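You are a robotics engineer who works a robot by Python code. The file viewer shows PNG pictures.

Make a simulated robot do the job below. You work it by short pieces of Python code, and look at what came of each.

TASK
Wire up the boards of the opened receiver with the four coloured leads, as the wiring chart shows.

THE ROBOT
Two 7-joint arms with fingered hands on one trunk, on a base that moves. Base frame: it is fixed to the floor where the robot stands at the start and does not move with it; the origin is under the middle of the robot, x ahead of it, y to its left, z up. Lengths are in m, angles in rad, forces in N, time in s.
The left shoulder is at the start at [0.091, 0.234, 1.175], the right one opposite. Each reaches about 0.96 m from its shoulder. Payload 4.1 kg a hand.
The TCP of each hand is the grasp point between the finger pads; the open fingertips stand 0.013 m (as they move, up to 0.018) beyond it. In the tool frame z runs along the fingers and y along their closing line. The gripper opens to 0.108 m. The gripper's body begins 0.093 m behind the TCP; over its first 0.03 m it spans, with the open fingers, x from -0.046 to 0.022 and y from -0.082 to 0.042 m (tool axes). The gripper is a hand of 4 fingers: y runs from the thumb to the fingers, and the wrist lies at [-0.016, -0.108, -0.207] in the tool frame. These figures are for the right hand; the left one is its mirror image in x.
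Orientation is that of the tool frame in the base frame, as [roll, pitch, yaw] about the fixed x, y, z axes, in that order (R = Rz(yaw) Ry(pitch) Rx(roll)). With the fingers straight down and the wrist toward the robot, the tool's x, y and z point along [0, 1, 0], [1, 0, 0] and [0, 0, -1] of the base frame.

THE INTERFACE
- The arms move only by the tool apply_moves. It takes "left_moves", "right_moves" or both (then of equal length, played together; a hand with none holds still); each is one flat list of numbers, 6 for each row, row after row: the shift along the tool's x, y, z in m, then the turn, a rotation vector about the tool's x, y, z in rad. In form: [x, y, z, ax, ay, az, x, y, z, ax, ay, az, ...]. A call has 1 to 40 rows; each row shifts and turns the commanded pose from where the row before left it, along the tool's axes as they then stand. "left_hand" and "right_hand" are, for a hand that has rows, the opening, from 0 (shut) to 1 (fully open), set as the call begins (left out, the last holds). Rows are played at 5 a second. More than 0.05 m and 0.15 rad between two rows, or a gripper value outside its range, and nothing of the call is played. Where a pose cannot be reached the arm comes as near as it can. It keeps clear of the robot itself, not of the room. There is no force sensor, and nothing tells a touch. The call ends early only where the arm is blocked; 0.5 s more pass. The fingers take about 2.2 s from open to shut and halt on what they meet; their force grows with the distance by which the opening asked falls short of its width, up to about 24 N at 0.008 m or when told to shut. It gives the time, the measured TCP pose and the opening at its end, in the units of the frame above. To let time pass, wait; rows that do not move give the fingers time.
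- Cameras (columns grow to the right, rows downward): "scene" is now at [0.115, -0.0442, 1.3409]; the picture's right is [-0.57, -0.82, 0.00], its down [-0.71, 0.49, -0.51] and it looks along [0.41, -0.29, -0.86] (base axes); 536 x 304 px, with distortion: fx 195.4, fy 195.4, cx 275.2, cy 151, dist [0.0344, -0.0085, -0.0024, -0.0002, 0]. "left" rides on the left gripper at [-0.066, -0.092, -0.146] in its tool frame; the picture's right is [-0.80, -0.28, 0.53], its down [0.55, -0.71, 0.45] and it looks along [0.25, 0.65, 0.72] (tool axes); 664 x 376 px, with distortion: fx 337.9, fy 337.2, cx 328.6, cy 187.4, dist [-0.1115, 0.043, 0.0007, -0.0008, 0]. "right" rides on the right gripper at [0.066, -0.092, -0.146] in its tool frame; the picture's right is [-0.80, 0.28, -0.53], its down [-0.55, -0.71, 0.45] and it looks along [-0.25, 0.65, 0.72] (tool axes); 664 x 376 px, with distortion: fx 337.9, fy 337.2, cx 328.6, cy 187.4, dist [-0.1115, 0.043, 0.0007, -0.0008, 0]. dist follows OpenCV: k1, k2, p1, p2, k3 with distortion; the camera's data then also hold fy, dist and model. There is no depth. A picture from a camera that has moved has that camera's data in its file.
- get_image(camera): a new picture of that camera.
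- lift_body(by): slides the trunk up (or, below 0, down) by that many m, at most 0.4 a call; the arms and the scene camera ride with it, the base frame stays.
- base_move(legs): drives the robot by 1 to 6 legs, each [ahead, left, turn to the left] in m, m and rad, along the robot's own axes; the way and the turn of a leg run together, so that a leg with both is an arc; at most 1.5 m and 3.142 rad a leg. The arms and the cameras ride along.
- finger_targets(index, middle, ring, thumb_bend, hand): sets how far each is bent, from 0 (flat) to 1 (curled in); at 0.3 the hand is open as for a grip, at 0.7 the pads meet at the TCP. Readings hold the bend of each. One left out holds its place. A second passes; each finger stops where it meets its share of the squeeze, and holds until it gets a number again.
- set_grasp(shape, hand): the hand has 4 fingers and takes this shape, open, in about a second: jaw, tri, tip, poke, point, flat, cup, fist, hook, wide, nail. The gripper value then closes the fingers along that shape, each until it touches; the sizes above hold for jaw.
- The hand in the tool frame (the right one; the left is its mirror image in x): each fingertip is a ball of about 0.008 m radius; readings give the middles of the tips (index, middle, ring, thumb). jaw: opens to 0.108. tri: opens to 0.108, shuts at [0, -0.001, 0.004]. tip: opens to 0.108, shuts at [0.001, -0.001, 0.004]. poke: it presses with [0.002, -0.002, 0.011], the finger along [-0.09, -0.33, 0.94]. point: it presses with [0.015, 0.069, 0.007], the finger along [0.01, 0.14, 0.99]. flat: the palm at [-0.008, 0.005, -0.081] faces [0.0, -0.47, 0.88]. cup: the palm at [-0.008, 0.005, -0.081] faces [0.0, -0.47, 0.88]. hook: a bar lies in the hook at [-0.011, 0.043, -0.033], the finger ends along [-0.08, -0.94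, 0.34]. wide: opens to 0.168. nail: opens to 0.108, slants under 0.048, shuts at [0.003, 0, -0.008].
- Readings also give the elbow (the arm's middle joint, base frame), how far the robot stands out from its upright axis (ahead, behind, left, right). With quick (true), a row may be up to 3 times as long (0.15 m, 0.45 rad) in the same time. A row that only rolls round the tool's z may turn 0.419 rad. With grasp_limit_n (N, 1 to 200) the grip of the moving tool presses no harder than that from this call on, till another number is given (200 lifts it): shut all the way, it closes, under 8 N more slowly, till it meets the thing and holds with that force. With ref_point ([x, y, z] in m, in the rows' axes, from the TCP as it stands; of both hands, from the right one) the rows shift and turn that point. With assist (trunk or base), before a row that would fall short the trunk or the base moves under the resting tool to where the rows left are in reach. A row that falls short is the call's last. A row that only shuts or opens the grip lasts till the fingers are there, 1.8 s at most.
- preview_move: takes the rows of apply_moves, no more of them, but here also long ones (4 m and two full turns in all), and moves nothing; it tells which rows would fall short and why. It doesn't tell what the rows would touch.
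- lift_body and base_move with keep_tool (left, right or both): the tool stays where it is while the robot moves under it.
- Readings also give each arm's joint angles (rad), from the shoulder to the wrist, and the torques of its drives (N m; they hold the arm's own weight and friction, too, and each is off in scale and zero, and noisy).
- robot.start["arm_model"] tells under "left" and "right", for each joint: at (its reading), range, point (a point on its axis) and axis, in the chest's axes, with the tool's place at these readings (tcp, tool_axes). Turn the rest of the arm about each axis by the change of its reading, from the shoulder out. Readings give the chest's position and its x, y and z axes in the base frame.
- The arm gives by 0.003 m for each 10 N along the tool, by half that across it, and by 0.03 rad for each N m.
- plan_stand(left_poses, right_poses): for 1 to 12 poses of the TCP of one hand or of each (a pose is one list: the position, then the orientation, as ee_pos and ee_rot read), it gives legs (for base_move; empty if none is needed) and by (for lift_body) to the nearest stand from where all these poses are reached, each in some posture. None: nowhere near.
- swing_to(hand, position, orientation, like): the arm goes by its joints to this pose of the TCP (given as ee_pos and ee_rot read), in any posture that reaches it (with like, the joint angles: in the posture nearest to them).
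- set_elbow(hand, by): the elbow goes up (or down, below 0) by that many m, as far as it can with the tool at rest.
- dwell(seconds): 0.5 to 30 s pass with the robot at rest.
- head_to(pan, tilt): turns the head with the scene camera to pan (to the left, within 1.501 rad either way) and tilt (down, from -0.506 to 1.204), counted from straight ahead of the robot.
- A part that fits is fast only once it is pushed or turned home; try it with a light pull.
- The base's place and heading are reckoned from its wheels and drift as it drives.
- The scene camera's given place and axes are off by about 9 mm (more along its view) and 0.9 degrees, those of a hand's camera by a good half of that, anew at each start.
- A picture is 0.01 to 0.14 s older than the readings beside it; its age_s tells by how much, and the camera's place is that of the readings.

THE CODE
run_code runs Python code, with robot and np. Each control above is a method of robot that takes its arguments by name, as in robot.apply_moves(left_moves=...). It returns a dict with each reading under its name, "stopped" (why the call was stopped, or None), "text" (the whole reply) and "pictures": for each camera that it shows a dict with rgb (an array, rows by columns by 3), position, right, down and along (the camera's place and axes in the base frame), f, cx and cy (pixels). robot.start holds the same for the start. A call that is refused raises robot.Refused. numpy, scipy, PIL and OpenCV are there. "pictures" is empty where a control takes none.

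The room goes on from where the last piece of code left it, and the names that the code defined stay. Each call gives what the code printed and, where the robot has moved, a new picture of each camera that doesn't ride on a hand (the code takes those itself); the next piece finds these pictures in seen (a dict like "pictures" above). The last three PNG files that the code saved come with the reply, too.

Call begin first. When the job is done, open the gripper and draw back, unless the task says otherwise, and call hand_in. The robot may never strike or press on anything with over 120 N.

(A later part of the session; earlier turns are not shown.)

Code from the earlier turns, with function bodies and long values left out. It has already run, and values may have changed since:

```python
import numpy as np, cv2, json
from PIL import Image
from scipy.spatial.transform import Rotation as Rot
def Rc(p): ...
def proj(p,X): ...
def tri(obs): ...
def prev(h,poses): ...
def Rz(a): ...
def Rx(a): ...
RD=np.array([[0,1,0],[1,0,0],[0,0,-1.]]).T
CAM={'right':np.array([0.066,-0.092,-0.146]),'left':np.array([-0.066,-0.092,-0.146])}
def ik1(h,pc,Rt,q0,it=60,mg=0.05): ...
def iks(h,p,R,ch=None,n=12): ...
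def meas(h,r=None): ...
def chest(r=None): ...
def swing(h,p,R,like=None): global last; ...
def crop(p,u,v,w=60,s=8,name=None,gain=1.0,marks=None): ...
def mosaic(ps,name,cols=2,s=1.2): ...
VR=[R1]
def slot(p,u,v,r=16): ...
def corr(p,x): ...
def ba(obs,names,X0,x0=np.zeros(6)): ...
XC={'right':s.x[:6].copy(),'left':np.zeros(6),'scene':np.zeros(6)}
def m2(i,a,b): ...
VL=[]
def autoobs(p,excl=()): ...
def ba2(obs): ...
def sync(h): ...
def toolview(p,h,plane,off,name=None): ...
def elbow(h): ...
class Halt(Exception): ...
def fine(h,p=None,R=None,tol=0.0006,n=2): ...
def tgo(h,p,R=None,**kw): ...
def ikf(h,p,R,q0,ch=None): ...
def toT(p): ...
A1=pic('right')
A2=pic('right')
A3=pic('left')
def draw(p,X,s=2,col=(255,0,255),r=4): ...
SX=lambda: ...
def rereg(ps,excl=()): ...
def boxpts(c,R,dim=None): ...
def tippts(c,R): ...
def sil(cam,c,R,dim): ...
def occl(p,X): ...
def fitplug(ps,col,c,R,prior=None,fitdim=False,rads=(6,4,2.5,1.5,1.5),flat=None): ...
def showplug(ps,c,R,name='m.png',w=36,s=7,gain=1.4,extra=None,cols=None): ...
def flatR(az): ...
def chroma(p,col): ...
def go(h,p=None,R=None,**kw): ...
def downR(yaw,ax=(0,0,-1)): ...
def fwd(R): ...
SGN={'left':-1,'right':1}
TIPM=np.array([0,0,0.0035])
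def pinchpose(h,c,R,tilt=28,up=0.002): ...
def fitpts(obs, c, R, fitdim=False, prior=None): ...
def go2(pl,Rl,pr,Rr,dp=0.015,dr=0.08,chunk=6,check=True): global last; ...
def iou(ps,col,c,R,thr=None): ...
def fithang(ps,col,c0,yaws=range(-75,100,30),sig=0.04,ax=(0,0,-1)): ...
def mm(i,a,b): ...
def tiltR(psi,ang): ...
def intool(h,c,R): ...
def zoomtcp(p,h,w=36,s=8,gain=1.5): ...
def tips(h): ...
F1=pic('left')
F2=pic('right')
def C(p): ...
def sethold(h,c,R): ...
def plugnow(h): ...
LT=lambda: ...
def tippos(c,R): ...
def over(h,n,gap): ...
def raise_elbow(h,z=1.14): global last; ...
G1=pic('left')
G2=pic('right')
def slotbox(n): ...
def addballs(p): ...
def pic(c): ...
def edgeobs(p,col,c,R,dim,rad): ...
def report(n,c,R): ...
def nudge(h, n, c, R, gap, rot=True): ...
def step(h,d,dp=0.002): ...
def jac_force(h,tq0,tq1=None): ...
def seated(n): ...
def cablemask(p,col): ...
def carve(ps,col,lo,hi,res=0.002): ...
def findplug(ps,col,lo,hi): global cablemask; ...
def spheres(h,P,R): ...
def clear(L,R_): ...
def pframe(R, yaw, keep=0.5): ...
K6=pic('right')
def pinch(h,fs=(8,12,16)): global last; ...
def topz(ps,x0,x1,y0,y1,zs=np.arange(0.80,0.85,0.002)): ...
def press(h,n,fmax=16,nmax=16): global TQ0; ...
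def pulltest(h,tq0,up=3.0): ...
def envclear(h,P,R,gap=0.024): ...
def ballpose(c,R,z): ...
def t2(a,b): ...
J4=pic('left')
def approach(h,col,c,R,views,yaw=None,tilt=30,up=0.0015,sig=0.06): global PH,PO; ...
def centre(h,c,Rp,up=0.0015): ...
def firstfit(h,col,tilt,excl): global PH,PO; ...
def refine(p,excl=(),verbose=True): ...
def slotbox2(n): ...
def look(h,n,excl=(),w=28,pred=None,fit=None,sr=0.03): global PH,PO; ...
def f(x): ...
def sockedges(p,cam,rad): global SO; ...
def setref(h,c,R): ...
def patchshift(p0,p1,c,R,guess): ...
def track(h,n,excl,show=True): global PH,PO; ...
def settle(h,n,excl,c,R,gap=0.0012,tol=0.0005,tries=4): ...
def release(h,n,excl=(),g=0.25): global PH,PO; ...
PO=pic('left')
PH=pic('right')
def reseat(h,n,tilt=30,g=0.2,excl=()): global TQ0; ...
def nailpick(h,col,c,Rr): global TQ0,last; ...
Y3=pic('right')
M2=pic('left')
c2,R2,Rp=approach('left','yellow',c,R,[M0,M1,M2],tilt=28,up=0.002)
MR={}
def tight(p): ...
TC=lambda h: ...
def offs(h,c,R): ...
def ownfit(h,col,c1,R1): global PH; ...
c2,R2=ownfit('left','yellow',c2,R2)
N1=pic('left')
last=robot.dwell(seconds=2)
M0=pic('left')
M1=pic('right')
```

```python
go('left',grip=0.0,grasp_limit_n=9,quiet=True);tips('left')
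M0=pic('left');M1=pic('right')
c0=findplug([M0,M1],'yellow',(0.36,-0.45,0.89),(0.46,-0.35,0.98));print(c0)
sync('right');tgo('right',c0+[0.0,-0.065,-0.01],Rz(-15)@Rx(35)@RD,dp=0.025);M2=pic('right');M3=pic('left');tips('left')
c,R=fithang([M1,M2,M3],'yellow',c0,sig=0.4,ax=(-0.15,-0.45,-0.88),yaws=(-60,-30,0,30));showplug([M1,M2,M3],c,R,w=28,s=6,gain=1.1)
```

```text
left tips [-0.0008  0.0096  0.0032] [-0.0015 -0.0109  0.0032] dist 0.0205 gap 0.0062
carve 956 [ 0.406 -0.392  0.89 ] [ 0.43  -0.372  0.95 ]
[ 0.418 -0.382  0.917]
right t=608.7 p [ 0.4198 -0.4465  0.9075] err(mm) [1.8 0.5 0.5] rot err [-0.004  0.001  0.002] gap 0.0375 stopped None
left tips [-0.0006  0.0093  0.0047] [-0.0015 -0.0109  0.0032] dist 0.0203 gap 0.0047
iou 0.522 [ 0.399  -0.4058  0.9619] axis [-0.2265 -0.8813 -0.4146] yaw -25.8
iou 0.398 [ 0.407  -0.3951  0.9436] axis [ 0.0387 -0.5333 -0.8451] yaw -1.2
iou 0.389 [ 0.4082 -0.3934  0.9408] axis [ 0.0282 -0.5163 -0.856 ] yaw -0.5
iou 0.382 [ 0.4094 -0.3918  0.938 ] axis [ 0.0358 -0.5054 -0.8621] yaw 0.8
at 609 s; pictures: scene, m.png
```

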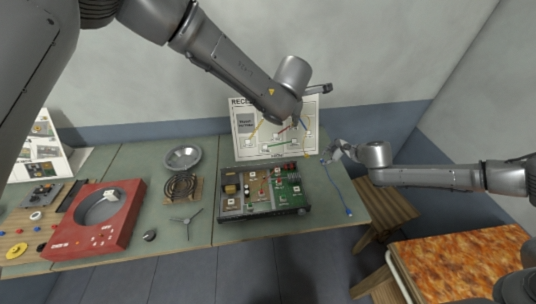

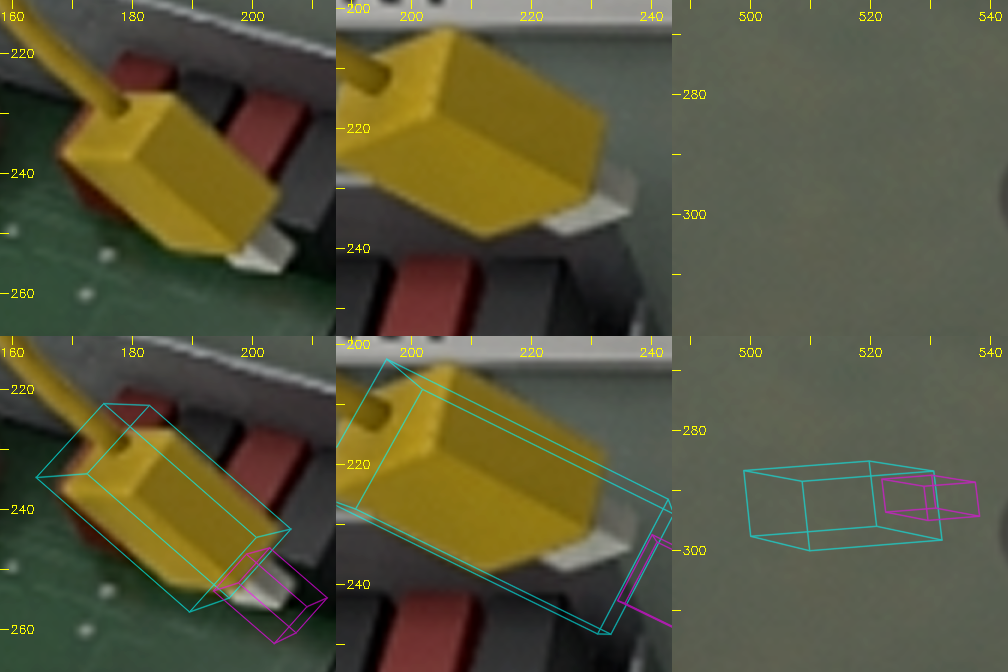

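```python
import inspect
A1=pic('right'); A2=pic('left'); A3=pic('scene')
print(meas('left'),meas('right'))
from PIL import Image
Image.fromarray(A1['rgb']).resize((1328,752),Image.LANCZOS).save('a1.png')
Image.fromarray(A2['rgb']).resize((1328,752),Image.LANCZOS).save('a2.png')
Image.fromarray(A3['rgb']).resize((1340,760),Image.LANCZOS).save('a3.png')
```

```text
(array([ 0.4211, -0.3082,  1.1115]), array([[-0.001 ,  1.    ,  0.0057],
       [ 0.9905,  0.0018, -0.1376],
       [-0.1376,  0.0055, -0.9905]])) (array([ 0.4198, -0.4465,  0.9075]), array([[ 0.2111,  0.9663,  0.1472],
       [ 0.7938, -0.2574,  0.5511],
       [ 0.5704,  0.0005, -0.8214]]))
at 609 s; pictures: a1.png, a2.png, a3.png
```

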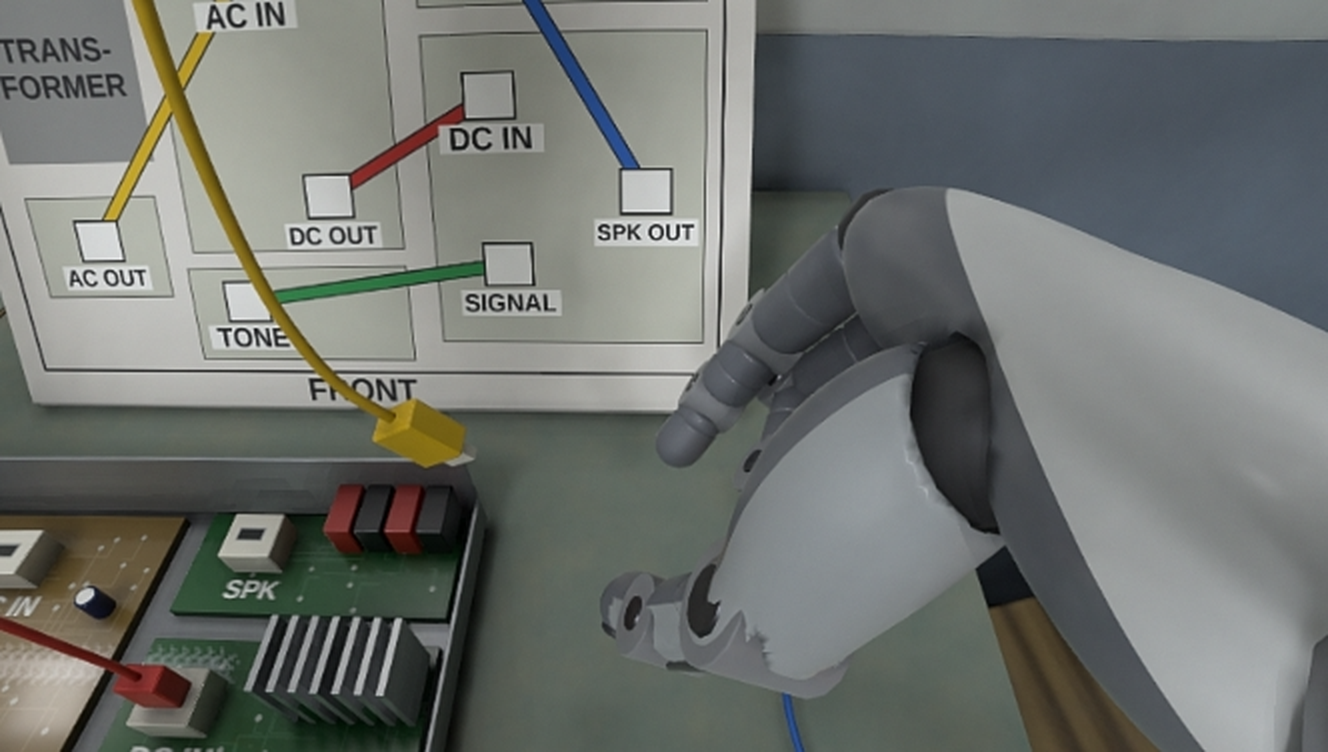

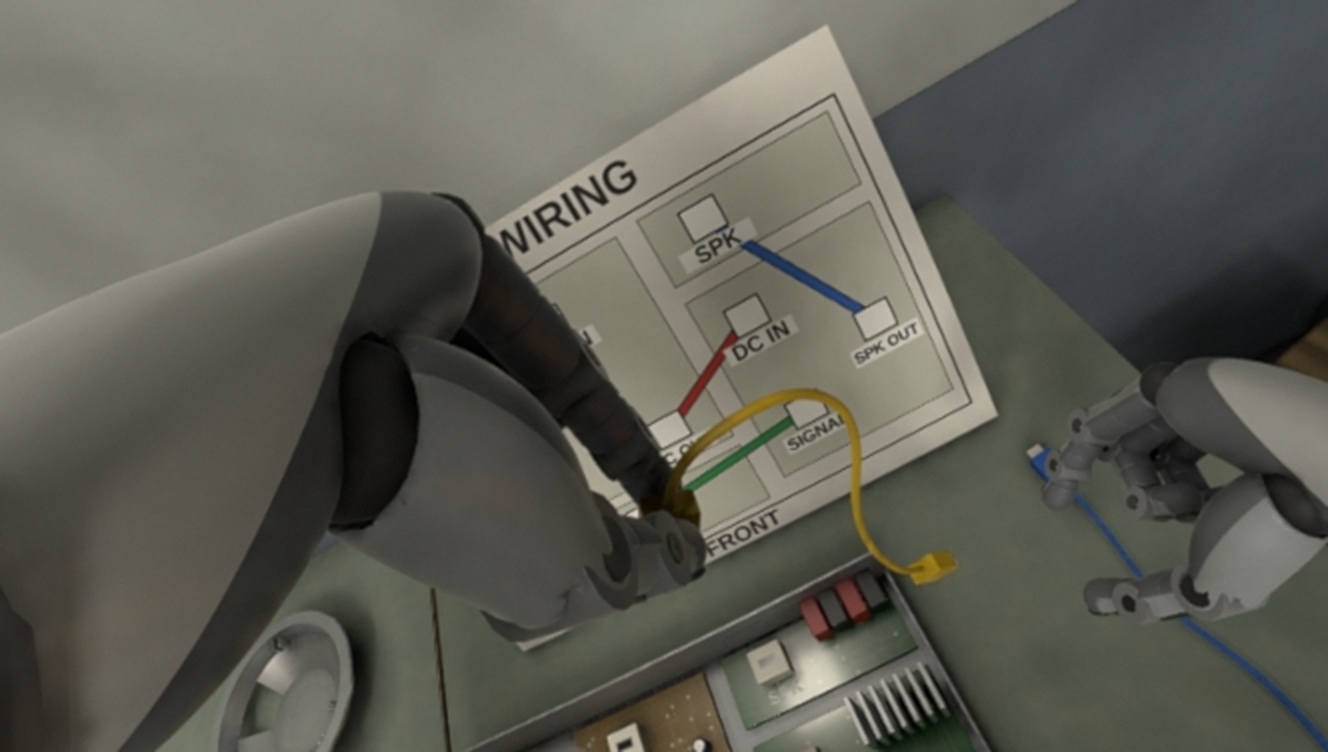

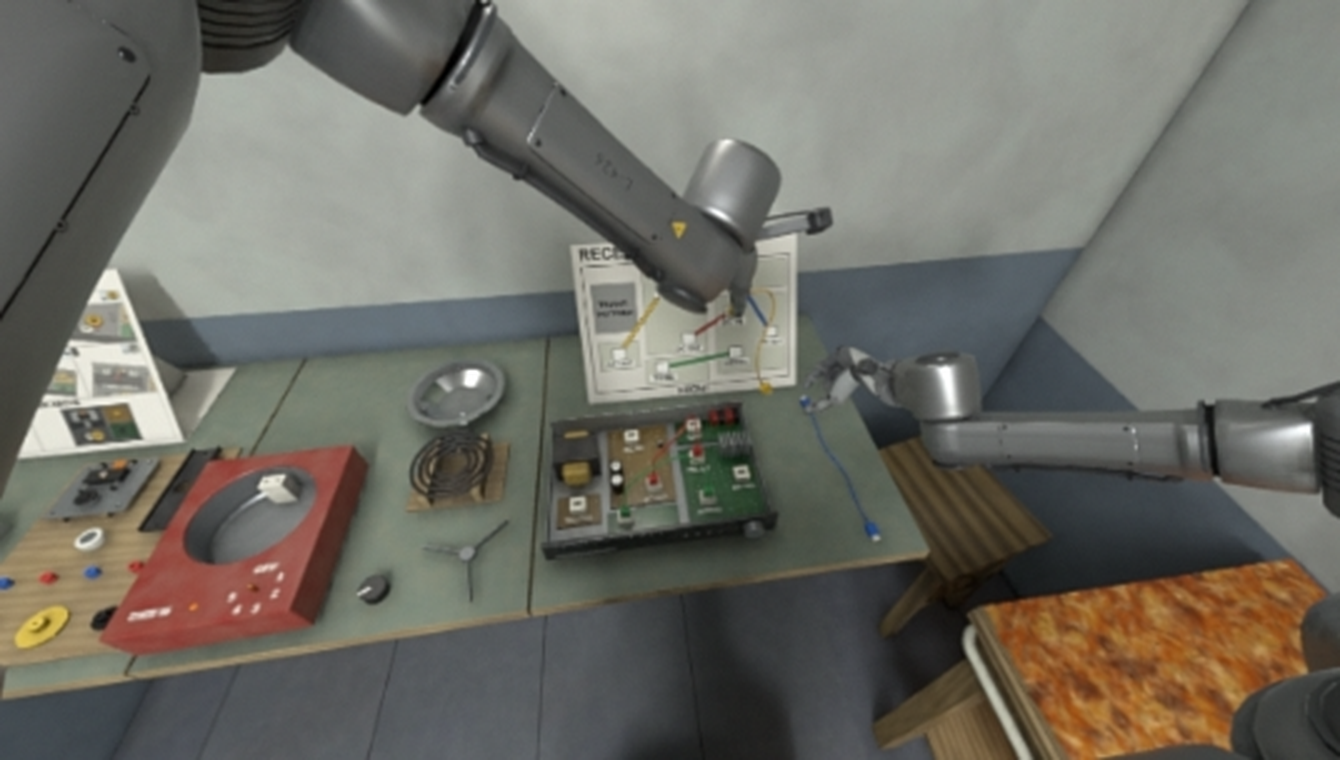

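```python
X,r=tri([(C(A1),210,216.5),(C(A2),466,283.5),(C(A3),306.4,155)]);print(X,r)
Xt,r=tri([(C(A1),234,229),(C(A2),477,280)]);print(Xt,r)
Xb,r=tri([(C(A1),194,208),(C(A2),457,286)]);print(Xb,r)
ax=(Xt-Xb)/np.linalg.norm(Xt-Xb);print(ax)
mosaic([crop(A1,210,216,36,9,gain=1.4),crop(A2,466,283,24,13.5,gain=1.6),zoomtcp(A2,'left',36,9,gain=2.2)],'m.png',3,1)
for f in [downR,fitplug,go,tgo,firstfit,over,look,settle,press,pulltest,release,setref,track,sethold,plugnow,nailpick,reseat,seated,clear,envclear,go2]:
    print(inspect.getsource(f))
```

```text
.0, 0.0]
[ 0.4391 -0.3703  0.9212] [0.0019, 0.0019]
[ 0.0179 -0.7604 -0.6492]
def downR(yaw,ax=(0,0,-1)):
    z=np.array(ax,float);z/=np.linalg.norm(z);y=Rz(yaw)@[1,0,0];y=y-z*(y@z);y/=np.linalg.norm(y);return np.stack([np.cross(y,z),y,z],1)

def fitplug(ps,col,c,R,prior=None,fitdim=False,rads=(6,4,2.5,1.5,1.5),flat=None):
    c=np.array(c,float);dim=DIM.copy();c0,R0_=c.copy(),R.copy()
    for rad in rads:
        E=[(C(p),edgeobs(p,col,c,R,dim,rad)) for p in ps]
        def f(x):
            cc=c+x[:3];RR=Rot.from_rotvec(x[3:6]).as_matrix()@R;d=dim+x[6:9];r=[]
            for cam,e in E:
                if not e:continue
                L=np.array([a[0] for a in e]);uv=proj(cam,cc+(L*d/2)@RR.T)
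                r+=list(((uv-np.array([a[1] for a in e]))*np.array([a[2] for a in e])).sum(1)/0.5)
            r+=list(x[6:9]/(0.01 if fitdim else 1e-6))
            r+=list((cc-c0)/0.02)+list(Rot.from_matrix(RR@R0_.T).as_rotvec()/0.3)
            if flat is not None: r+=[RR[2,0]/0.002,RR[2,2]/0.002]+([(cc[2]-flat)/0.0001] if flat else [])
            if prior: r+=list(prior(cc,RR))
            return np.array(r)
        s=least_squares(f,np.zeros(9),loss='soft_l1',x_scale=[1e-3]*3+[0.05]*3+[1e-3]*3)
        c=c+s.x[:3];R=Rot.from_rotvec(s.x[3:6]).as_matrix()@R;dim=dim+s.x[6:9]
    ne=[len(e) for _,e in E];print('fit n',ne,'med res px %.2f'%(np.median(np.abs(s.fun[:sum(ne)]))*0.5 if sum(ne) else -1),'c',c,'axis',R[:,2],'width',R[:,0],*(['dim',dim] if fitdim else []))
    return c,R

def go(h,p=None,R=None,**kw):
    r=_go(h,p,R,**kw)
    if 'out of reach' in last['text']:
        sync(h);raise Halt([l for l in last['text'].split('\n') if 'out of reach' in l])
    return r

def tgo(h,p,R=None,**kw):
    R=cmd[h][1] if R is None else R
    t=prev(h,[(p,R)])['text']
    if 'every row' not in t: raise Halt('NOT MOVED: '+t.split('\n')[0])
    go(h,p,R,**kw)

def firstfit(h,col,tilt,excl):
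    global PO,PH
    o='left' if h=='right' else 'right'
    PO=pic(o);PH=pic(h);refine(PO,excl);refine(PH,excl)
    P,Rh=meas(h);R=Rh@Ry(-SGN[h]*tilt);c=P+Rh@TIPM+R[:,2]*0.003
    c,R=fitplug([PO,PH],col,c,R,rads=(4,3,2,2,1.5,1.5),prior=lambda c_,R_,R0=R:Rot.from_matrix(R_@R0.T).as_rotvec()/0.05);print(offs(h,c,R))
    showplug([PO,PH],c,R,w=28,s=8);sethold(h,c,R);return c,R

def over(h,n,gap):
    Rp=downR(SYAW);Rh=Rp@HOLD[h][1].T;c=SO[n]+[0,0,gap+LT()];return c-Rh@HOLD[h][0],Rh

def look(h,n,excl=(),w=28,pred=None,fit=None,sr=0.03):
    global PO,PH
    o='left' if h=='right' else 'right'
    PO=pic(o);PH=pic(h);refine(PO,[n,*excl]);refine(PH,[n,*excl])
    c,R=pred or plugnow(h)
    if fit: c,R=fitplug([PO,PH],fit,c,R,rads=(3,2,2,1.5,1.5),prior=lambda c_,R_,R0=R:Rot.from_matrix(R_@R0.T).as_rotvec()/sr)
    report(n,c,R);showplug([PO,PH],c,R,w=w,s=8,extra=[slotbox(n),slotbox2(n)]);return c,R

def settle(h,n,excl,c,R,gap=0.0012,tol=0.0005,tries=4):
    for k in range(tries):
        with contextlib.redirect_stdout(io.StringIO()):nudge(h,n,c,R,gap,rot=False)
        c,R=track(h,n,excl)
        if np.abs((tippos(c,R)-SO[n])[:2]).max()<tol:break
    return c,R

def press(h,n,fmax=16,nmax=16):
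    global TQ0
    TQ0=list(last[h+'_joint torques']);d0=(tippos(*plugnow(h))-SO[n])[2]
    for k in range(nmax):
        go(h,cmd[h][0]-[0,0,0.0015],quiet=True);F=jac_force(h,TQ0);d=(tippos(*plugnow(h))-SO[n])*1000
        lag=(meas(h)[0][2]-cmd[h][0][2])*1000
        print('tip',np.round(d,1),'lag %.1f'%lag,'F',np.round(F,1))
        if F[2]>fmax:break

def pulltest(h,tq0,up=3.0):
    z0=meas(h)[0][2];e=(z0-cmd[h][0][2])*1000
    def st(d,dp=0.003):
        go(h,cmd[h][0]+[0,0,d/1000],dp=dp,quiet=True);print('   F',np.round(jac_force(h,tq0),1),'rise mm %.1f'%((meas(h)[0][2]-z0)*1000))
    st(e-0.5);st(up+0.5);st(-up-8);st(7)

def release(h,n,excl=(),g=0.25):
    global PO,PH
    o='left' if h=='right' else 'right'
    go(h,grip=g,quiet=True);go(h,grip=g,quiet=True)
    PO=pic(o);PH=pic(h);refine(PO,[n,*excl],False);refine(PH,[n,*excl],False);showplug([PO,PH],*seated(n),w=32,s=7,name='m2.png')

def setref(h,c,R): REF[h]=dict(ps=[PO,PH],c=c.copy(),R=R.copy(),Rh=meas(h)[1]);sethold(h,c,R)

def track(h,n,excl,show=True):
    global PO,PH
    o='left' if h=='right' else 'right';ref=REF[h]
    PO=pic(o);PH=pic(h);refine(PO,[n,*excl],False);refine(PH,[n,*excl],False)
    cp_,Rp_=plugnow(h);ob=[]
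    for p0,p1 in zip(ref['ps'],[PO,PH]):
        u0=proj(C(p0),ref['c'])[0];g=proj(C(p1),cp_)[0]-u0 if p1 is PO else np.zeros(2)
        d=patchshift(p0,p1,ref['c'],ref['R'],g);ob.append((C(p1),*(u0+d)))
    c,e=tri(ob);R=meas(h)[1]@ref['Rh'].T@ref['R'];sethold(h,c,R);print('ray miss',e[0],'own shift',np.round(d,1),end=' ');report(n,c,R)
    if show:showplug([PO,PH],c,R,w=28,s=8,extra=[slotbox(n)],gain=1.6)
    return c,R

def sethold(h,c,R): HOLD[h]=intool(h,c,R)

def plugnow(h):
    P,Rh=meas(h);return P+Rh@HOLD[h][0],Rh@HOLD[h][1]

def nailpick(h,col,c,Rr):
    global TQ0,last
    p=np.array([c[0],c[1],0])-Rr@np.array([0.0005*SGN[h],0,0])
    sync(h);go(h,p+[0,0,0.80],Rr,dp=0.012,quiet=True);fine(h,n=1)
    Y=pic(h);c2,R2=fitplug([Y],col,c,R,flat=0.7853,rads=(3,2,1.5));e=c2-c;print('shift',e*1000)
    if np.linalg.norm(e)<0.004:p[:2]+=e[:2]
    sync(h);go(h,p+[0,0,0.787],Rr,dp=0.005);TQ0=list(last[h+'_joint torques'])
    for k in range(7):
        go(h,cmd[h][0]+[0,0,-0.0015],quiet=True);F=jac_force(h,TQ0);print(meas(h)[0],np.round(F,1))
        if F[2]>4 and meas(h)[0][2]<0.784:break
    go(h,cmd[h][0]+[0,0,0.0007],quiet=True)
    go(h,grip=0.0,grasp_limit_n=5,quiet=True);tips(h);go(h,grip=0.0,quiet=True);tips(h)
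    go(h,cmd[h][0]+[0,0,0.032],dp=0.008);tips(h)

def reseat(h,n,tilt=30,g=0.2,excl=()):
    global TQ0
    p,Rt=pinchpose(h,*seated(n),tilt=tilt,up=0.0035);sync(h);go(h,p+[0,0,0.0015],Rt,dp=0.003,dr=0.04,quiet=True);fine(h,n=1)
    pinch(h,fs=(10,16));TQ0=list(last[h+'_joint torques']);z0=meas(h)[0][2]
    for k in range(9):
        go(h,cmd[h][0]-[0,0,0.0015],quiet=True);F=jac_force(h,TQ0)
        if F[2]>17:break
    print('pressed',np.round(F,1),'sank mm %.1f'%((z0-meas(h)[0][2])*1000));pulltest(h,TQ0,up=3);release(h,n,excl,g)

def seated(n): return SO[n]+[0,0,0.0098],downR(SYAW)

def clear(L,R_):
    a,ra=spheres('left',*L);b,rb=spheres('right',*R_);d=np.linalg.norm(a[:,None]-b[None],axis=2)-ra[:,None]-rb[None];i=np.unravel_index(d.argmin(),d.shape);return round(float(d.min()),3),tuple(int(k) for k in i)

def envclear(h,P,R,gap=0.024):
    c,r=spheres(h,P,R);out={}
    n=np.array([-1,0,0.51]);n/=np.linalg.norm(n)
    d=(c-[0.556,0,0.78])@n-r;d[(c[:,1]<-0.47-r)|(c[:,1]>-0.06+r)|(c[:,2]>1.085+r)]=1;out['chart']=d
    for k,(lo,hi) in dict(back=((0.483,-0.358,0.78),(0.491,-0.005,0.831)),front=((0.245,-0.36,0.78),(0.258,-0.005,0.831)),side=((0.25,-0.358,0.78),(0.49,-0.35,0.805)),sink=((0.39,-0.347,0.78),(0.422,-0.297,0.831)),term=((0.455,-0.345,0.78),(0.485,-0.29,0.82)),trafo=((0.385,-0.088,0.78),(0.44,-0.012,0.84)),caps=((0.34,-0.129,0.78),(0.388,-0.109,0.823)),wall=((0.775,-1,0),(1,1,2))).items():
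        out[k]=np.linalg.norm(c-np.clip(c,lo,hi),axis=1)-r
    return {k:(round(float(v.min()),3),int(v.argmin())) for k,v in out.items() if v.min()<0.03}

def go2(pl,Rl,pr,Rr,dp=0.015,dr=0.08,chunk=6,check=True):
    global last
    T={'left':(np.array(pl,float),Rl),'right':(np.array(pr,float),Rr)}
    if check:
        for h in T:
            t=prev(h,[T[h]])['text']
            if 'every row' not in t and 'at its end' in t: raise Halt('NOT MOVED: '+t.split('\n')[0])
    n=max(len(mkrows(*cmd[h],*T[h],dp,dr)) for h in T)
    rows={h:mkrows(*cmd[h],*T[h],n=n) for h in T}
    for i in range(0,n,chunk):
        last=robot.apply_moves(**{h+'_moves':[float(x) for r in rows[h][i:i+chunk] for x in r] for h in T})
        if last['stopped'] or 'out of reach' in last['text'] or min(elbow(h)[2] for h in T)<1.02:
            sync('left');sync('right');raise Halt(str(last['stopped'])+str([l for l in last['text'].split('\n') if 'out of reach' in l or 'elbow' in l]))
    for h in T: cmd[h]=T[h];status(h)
at 609 s; pictures: m.png
```

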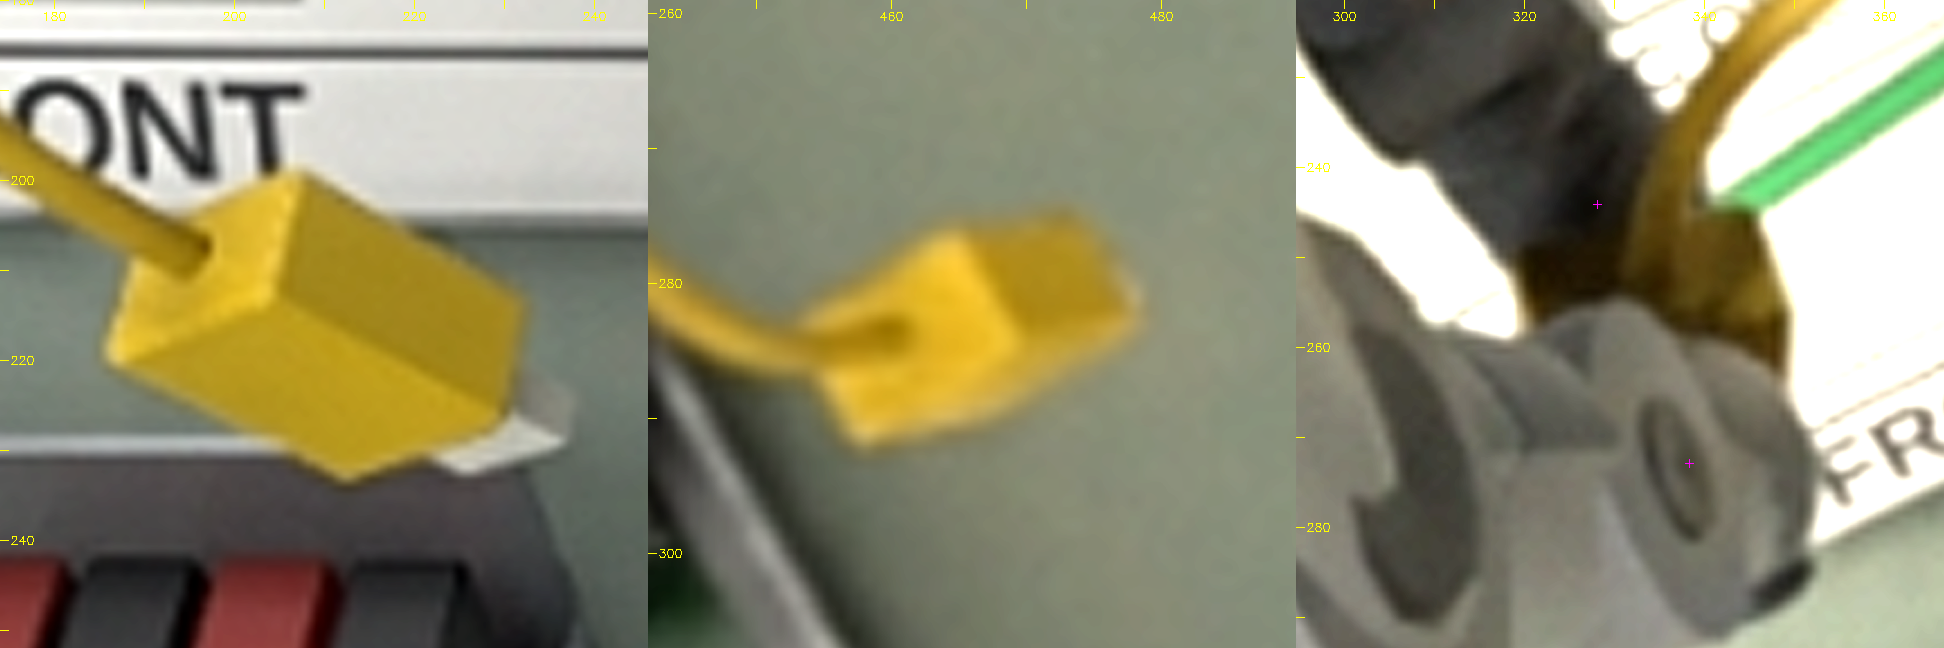

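```python
print(X)
obs=[(A1,(1,-1,-1),185.9,219.8),(A1,(-1,-1,-1),204.2,213.6),(A1,(-1,1,-1),207.3,199.1),(A1,(1,-1,1),212.6,233.7),(A1,(-1,-1,1),230.1,226.1),(A1,(-1,1,1),232.4,213.7),
(A2,(-1,1,-1),465,276.2),(A2,(-1,-1,-1),469.7,284.9),(A2,(1,-1,-1),457.5,292),(A2,(1,1,-1),453.3,282.7),(A2,(-1,1,1),473.6,274.7),(A2,(-1,-1,1),478.4,282.1)]
c,R=fitpts(obs,X,downR(0,ax))
print(R, np.degrees(np.arctan2(R[1,1],R[0,1])))
showplug([A1,A2],c,R,w=32,s=7)
for tilt in (30,):
    p,Rt=pinchpose('right',c,R,tilt=tilt,up=0.0015);print(p,Rt);print(prev('right',[(p,Rt)])['text'][:600]);print(clear(meas('left'),(p,Rt)),envclear('right',p,Rt))
tips('left')
```

```text
[ 0.4432 -0.3752  0.9106]
res [-0.   1.1 -0.4  0.2 -0.1  0.3 -0.6 -0.1 -0.2  1.3  0.  -0.1 -0.2 -1.3
  0.1 -1.7  0.4 -1.4 -0.1 -0.2  0.2 -1.4  0.3 -0.9] 
c [ 0.4391 -0.3792  0.9154] axis [ 0.1493 -0.5262 -0.8371] width [ 0.0676  0.8501 -0.5223] dim [0.0154 0.009  0.0188]
[[ 0.0676  0.9865  0.1493]
 [ 0.8501  0.0214 -0.5262]
 [-0.5223  0.1625 -0.8371]] 1.2445259376518123
[ 0.4383 -0.3783  0.9201] [[-0.0162  0.9865  0.1631]
 [ 0.9993  0.0214 -0.0307]
 [-0.0337  0.1625 -0.9861]]
every row is in reach
right fingertips at the last pose, as now bent (base frame): [[0.559, -0.216, 0.921], [0.525, -0.236, 0.971], [0.526, -0.254, 0.98], [0.511, -0.235, 0.914]]
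(0.056, (1, 15)) {}
left tips [-0.0006  0.0093  0.0047] [-0.0015 -0.0109  0.0032] dist 0.0203 gap 0.0047
at 609 s; pictures: scene, m.png
```

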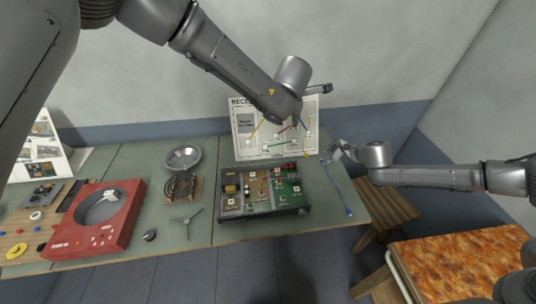

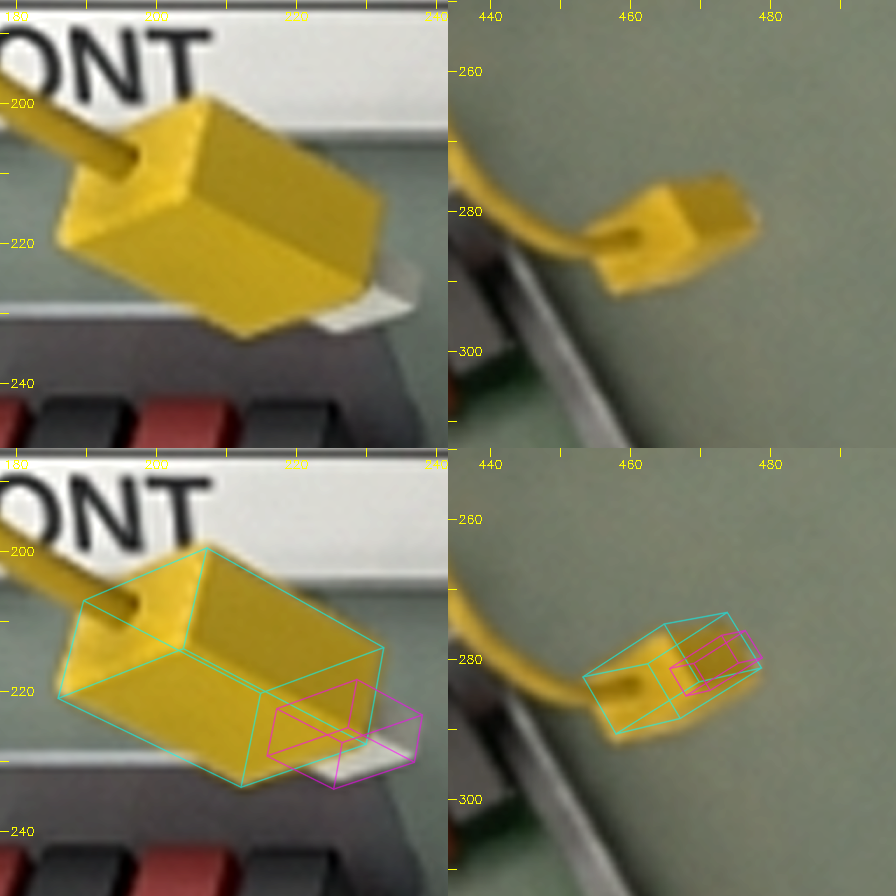

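```python
pa=np.array([(380,412),(320,368),(275,310),(230,222),(190,130),(150,10)])/2
pb=np.array([(910,572),(880,555),(858,520),(857,460),(845,415),(825,398),(800,395),(740,412),(690,460)])/2
pbb=np.vstack([np.linspace(pb[i],pb[i+1],20) for i in range(len(pb)-1)])
cab=[]
for a in pa:
    rs=[tri([(C(A1),*a),(C(A2),*b)]) for b in pbb];e=np.array([r[1][0] for r in rs]);i=np.argmin(abs(e-0.001)[:110]);print(rs[i],pbb[i]);cab.append(rs[i][0])
cab=np.array(cab)
sp,rr=spheres('right',p,Rt)
for q in cab: d=np.linalg.norm(sp-q,axis=1)-rr;print(q,round(d.min(),4),d.argmin())
```

```text
(array([ 0.4441, -0.3659,  0.9177]), [0.0011, 0.0011]) [451.0526 283.7632]
(array([ 0.43  , -0.3664,  0.9513]), [0.001, 0.001]) [454.2105 285.5526]
(array([ 0.4326, -0.3609,  0.9676]), [0.001, 0.001]) [444.7368 280.1842]
(array([ 0.4374, -0.3577,  0.9882]), [0.001, 0.001]) [434.7895 269.2105]
(array([ 0.4398, -0.3576,  1.0079]), [0.0011, 0.0011]) [428.9737 258.4211]
(array([ 0.4421, -0.3625,  1.03  ]), [0.0009, 0.0009]) [428.6579 239.4737]
[ 0.4441 -0.3659  0.9177] 0.01 0
[ 0.43   -0.3664  0.9513] 0.0115 7
[ 0.4326 -0.3609  0.9676] 0.0182 7
[ 0.4374 -0.3577  0.9882] 0.0105 13
[ 0.4398 -0.3576  1.0079] 0.0004 13
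[ 0.4421 -0.3625  1.03  ] -0.0035 13
at 609 s; pictures: none, as the robot has not moved
```

```python
TILTR=36
p,Rt=pinchpose('right',c,R,tilt=TILTR,up=0.0015)
sp,rr=spheres('right',p,Rt)
print([round((np.linalg.norm(sp-q,axis=1)-rr).min(),4) for q in cab])
sync('right');tgo('right',p+[0,-0.035,0],Rt,dp=0.012,dr=0.08,grip=0.33,quiet=True);last=robot.dwell(seconds=0.5)
Pm=pic('right')
c1,R1=fitplug([A1,Pm],'yellow',c,R,rads=(5,3,2,1.5),prior=lambda c_,R_:Rot.from_matrix(R_@R.T).as_rotvec()/0.03)
showplug([A1,Pm,A2],c1,R1,w=32,s=7)
```

```text
[np.float64(0.01), np.float64(0.0152), np.float64(0.0207), np.float64(0.0148), np.float64(0.008), np.float64(0.006)]
fit n [67, 63] med res px 1.37 c [ 0.4413 -0.3781  0.9145] axis [ 0.1309 -0.5229 -0.8423] width [ 0.0771  0.8524 -0.5172]
at 613 s; pictures: scene, m.png
```

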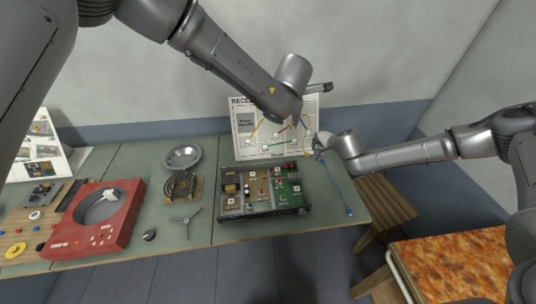

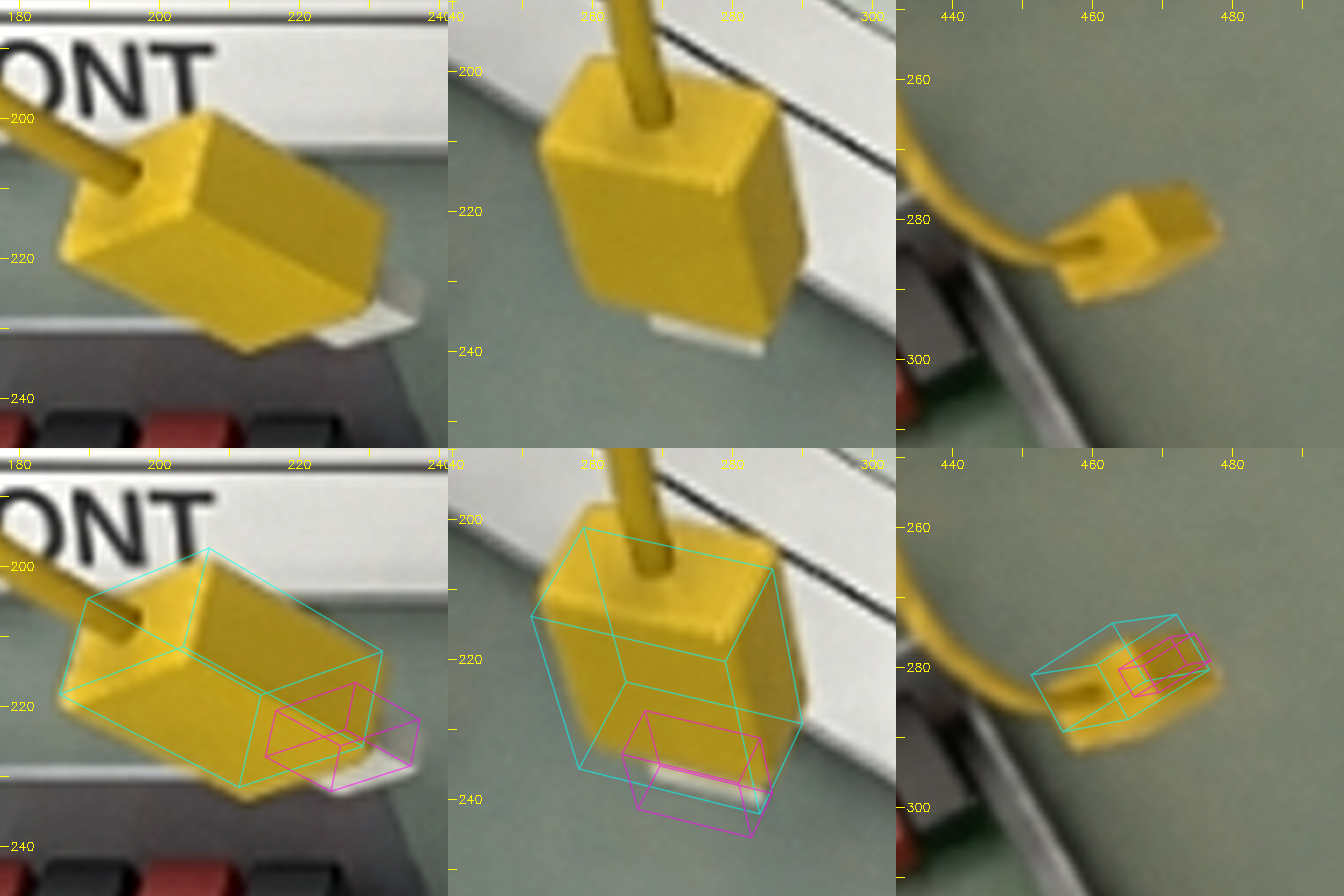

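```python
c1=(c+c1)/2+[0,0,0.0008]
p,Rt=pinchpose('right',c1,R1,tilt=TILTR,up=0.0015)
sync('right');go('right',p,Rt,dp=0.008);last=robot.dwell(seconds=1.0)
PO=pic('left');PH=pic('right')
c2,R2=fitplug([PH,PO],'yellow',c1,R1,rads=(5,3,2,1.5),prior=lambda c_,R_:Rot.from_matrix(R_@R1.T).as_rotvec()/0.02)
print(offs('right',c2,R1))
c3,R3=ownfit('right','yellow',c1,R1);print(offs('right',c3,R1))
showplug([PH,PO],c3,R3,w=40,s=6)
mosaic([zoomtcp(PH,'right',50,6),zoomtcp(PO,'right',30,10)],'m2.png',2,1)
```

```text
right t=614.0 p [ 0.4379 -0.3771  0.9199] err(mm) [-1.6  1.1 -0.6] rot err [-0.001  0.     0.005] gap 0.0375 stopped None
fit n [56, 26] med res px 0.30 c [ 0.4411 -0.3753  0.9189] axis [ 0.1453 -0.5339 -0.833 ] width [ 0.074   0.8454 -0.5289]
[ 0.1123 -5.8396  2.6443]
fit n [56] med res px 0.11 c [ 0.4428 -0.3783  0.9158] axis [ 0.1283 -0.5533 -0.823 ] width [ 0.1008  0.8329 -0.5442]
[ 0.8822 -7.0545 -1.6997]
at 615 s; pictures: scene, m.png, m2.png
```

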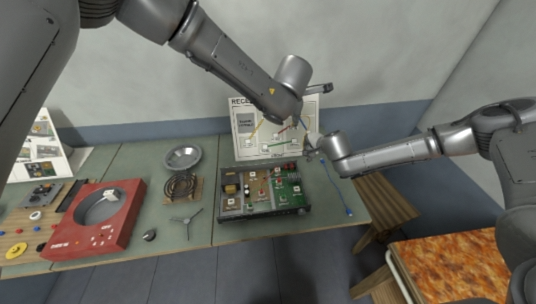

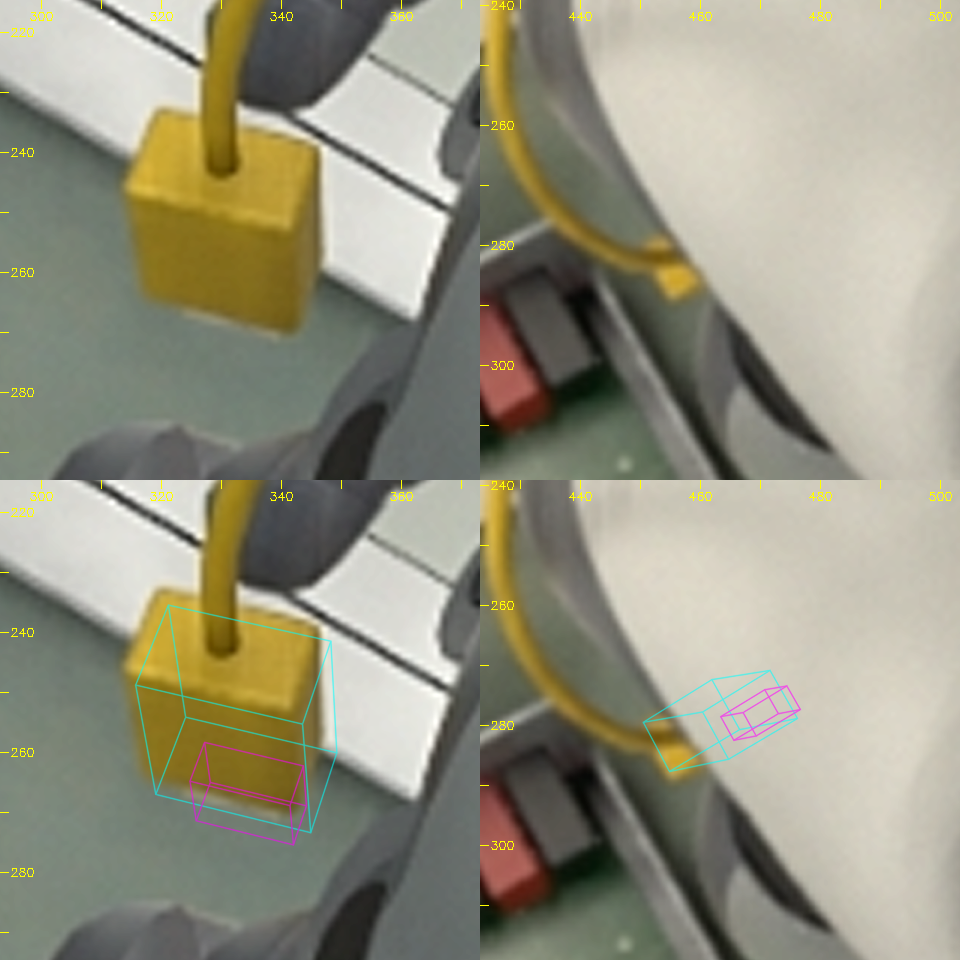

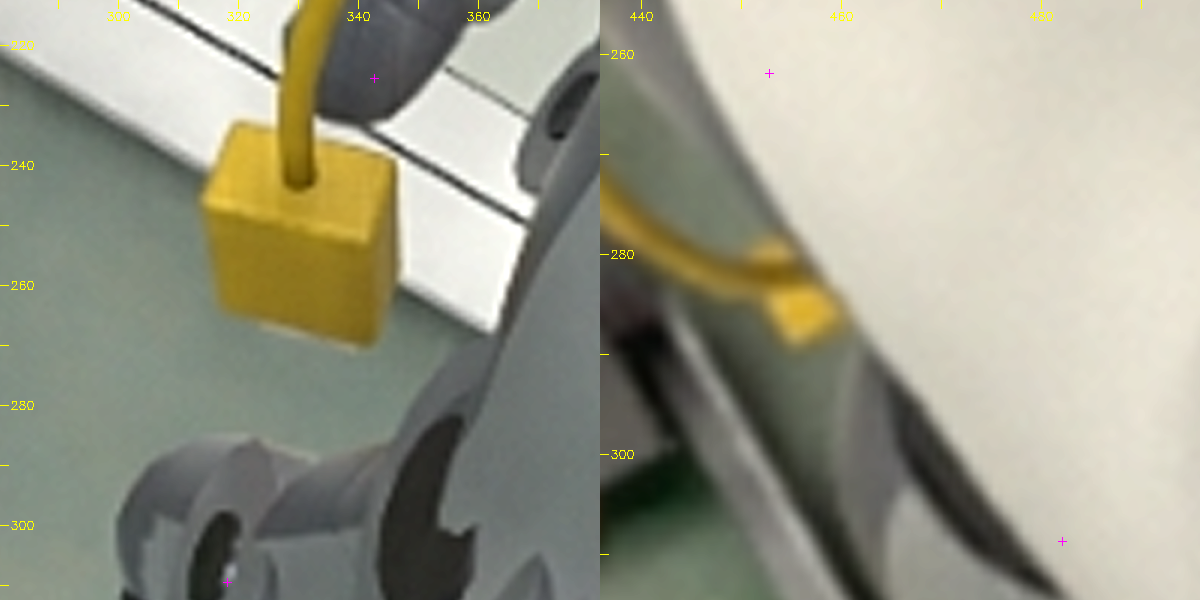

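```python
c4,R4=fitplug([tight(PH)],'yellow',c3,R3,rads=(3,2,1.5,1.5));print(offs('right',c4,R4))
c5,R5=fitplug([tight(PH),tight(Pm)],'yellow',c3,R3,rads=(5,3,2,1.5,1.5));print(offs('right',c5,R5))
showplug([tight(PH),tight(Pm)],c4,R4,w=32,s=7)
```

```text
fit n [56] med res px 0.17 c [ 0.4418 -0.3778  0.917 ] axis [ 0.1336 -0.55   -0.8244] width [ 0.1066  0.835  -0.5398]
[ 1.0043 -6.2987 -0.404 ]
fit n [56, 66] med res px 0.51 c [ 0.4431 -0.378   0.9167] axis [ 0.1316 -0.5449 -0.8281] width [ 0.0487  0.8379 -0.5436]
[ 1.3138 -7.52   -0.9018]
at 615 s; pictures: m.png
```

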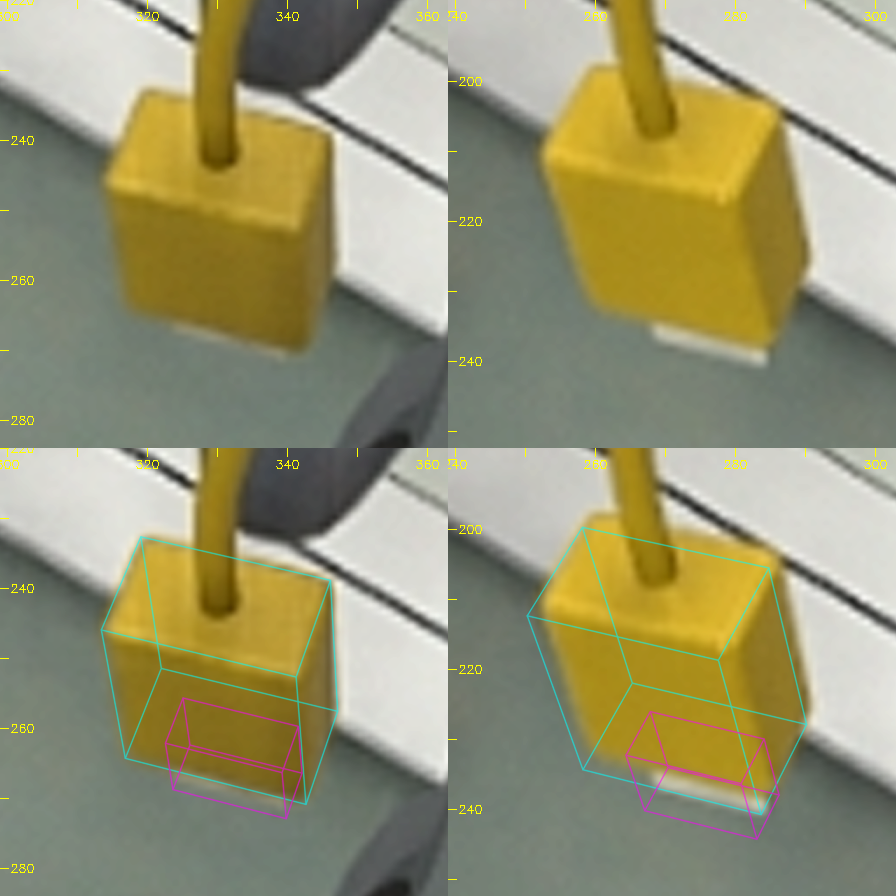

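```python
cc=(c4+c5)/2
centre('right',cc,R1,up=0.0015);last=robot.dwell(seconds=0.6)
PH=pic('right');c6,R6=fitplug([tight(PH)],'yellow',cc,R4,rads=(4,3,2,1.5,1.5));e=offs('right',c6,R1);print(e)
if abs(e[0])>0.9 or abs(e[1])>2 or abs(e[2]+1.5)>1.5:
    centre('right',(c6+cc)/2,R1,up=0.0015);last=robot.dwell(seconds=0.4)
    PH=pic('right');c6,R6=fitplug([tight(PH)],'yellow',cc,R4,rads=(4,3,2,1.5,1.5));e=offs('right',c6,R1);print(e)
P0=PH
if abs(e[0])<1.5 and abs(e[1])<3 and abs(e[2]+1.5)<2.5:
    pinch('right',fs=(7,9))
PH=pic('right');PO=pic('left')
mosaic([zoomtcp(P0,'right',40,7),zoomtcp(PH,'right',40,7),zoomtcp(PO,'left',40,7,gain=2.2)],'m2.png',3,1)
```

```text
right t=616.1 p [ 0.4451 -0.3783  0.9228] err(mm) [-1.   0.3 -0.1] rot err [-0.001  0.     0.005] gap 0.0375 stopped None
fit n [56] med res px 0.20 c [ 0.4424 -0.3773  0.9177] axis [ 0.1378 -0.5595 -0.8173] width [ 0.1268  0.8284 -0.5457]
[-0.1802  2.4158 -0.7993]
right t=617.4 p [ 0.4438 -0.3778  0.9222] err(mm) [ 0.1  0.6 -0.3] rot err [-0.001  0.     0.005] gap 0.0375 stopped None
Traceback (most recent call last):
  File "code127", line 5, in <module>
    centre('right',(c6+cc)/2,R1,up=0.0015);last=robot.dwell(seconds=0.4)
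                                                ~~~~~~~~~~~^^^^^^^^^^^^^
Refused: 0.4 is not a number from 0.5 to 30
at 617 s; pictures: scene
```

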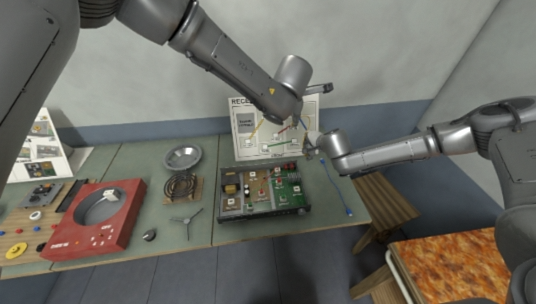

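```python
last=robot.dwell(seconds=0.5)
PH=pic('right');c6,R6=fitplug([tight(PH)],'yellow',cc,R4,rads=(4,3,2,1.5,1.5));e=offs('right',c6,R1);print(e)
P0=PH
if abs(e[0])<1.5 and abs(e[1])<3 and abs(e[2]+1.5)<2.5:
    pinch('right',fs=(7,9))
PH=pic('right');PO=pic('left')
mosaic([zoomtcp(P0,'right',40,7),zoomtcp(PH,'right',40,7),zoomtcp(PO,'left',40,7,gain=2.2)],'m2.png',3,1)
```

```text
fit n [56] med res px 0.17 c [ 0.4433 -0.3773  0.917 ] axis [ 0.1343 -0.5606 -0.8171] width [ 0.1297  0.8274 -0.5464]
[ 0.1752  0.0814 -1.3384]
right tips [0.0015 0.0139 0.0038] [ 0.0002 -0.0145  0.0027] dist 0.0285 gap 0.0147
right tips [0.0013 0.0125 0.0051] [ 0.0011 -0.0093  0.0044] dist 0.0218 gap 0.0012
7 right tips [0.0009 0.0111 0.0053] [ 0.0011 -0.0093  0.0044] dist 0.0204 gap 0.0026
9 right tips [0.0009 0.0111 0.0053] [ 0.0011 -0.0093  0.0044] dist 0.0204 gap 0.0023
at 624 s; pictures: scene, m2.png
```

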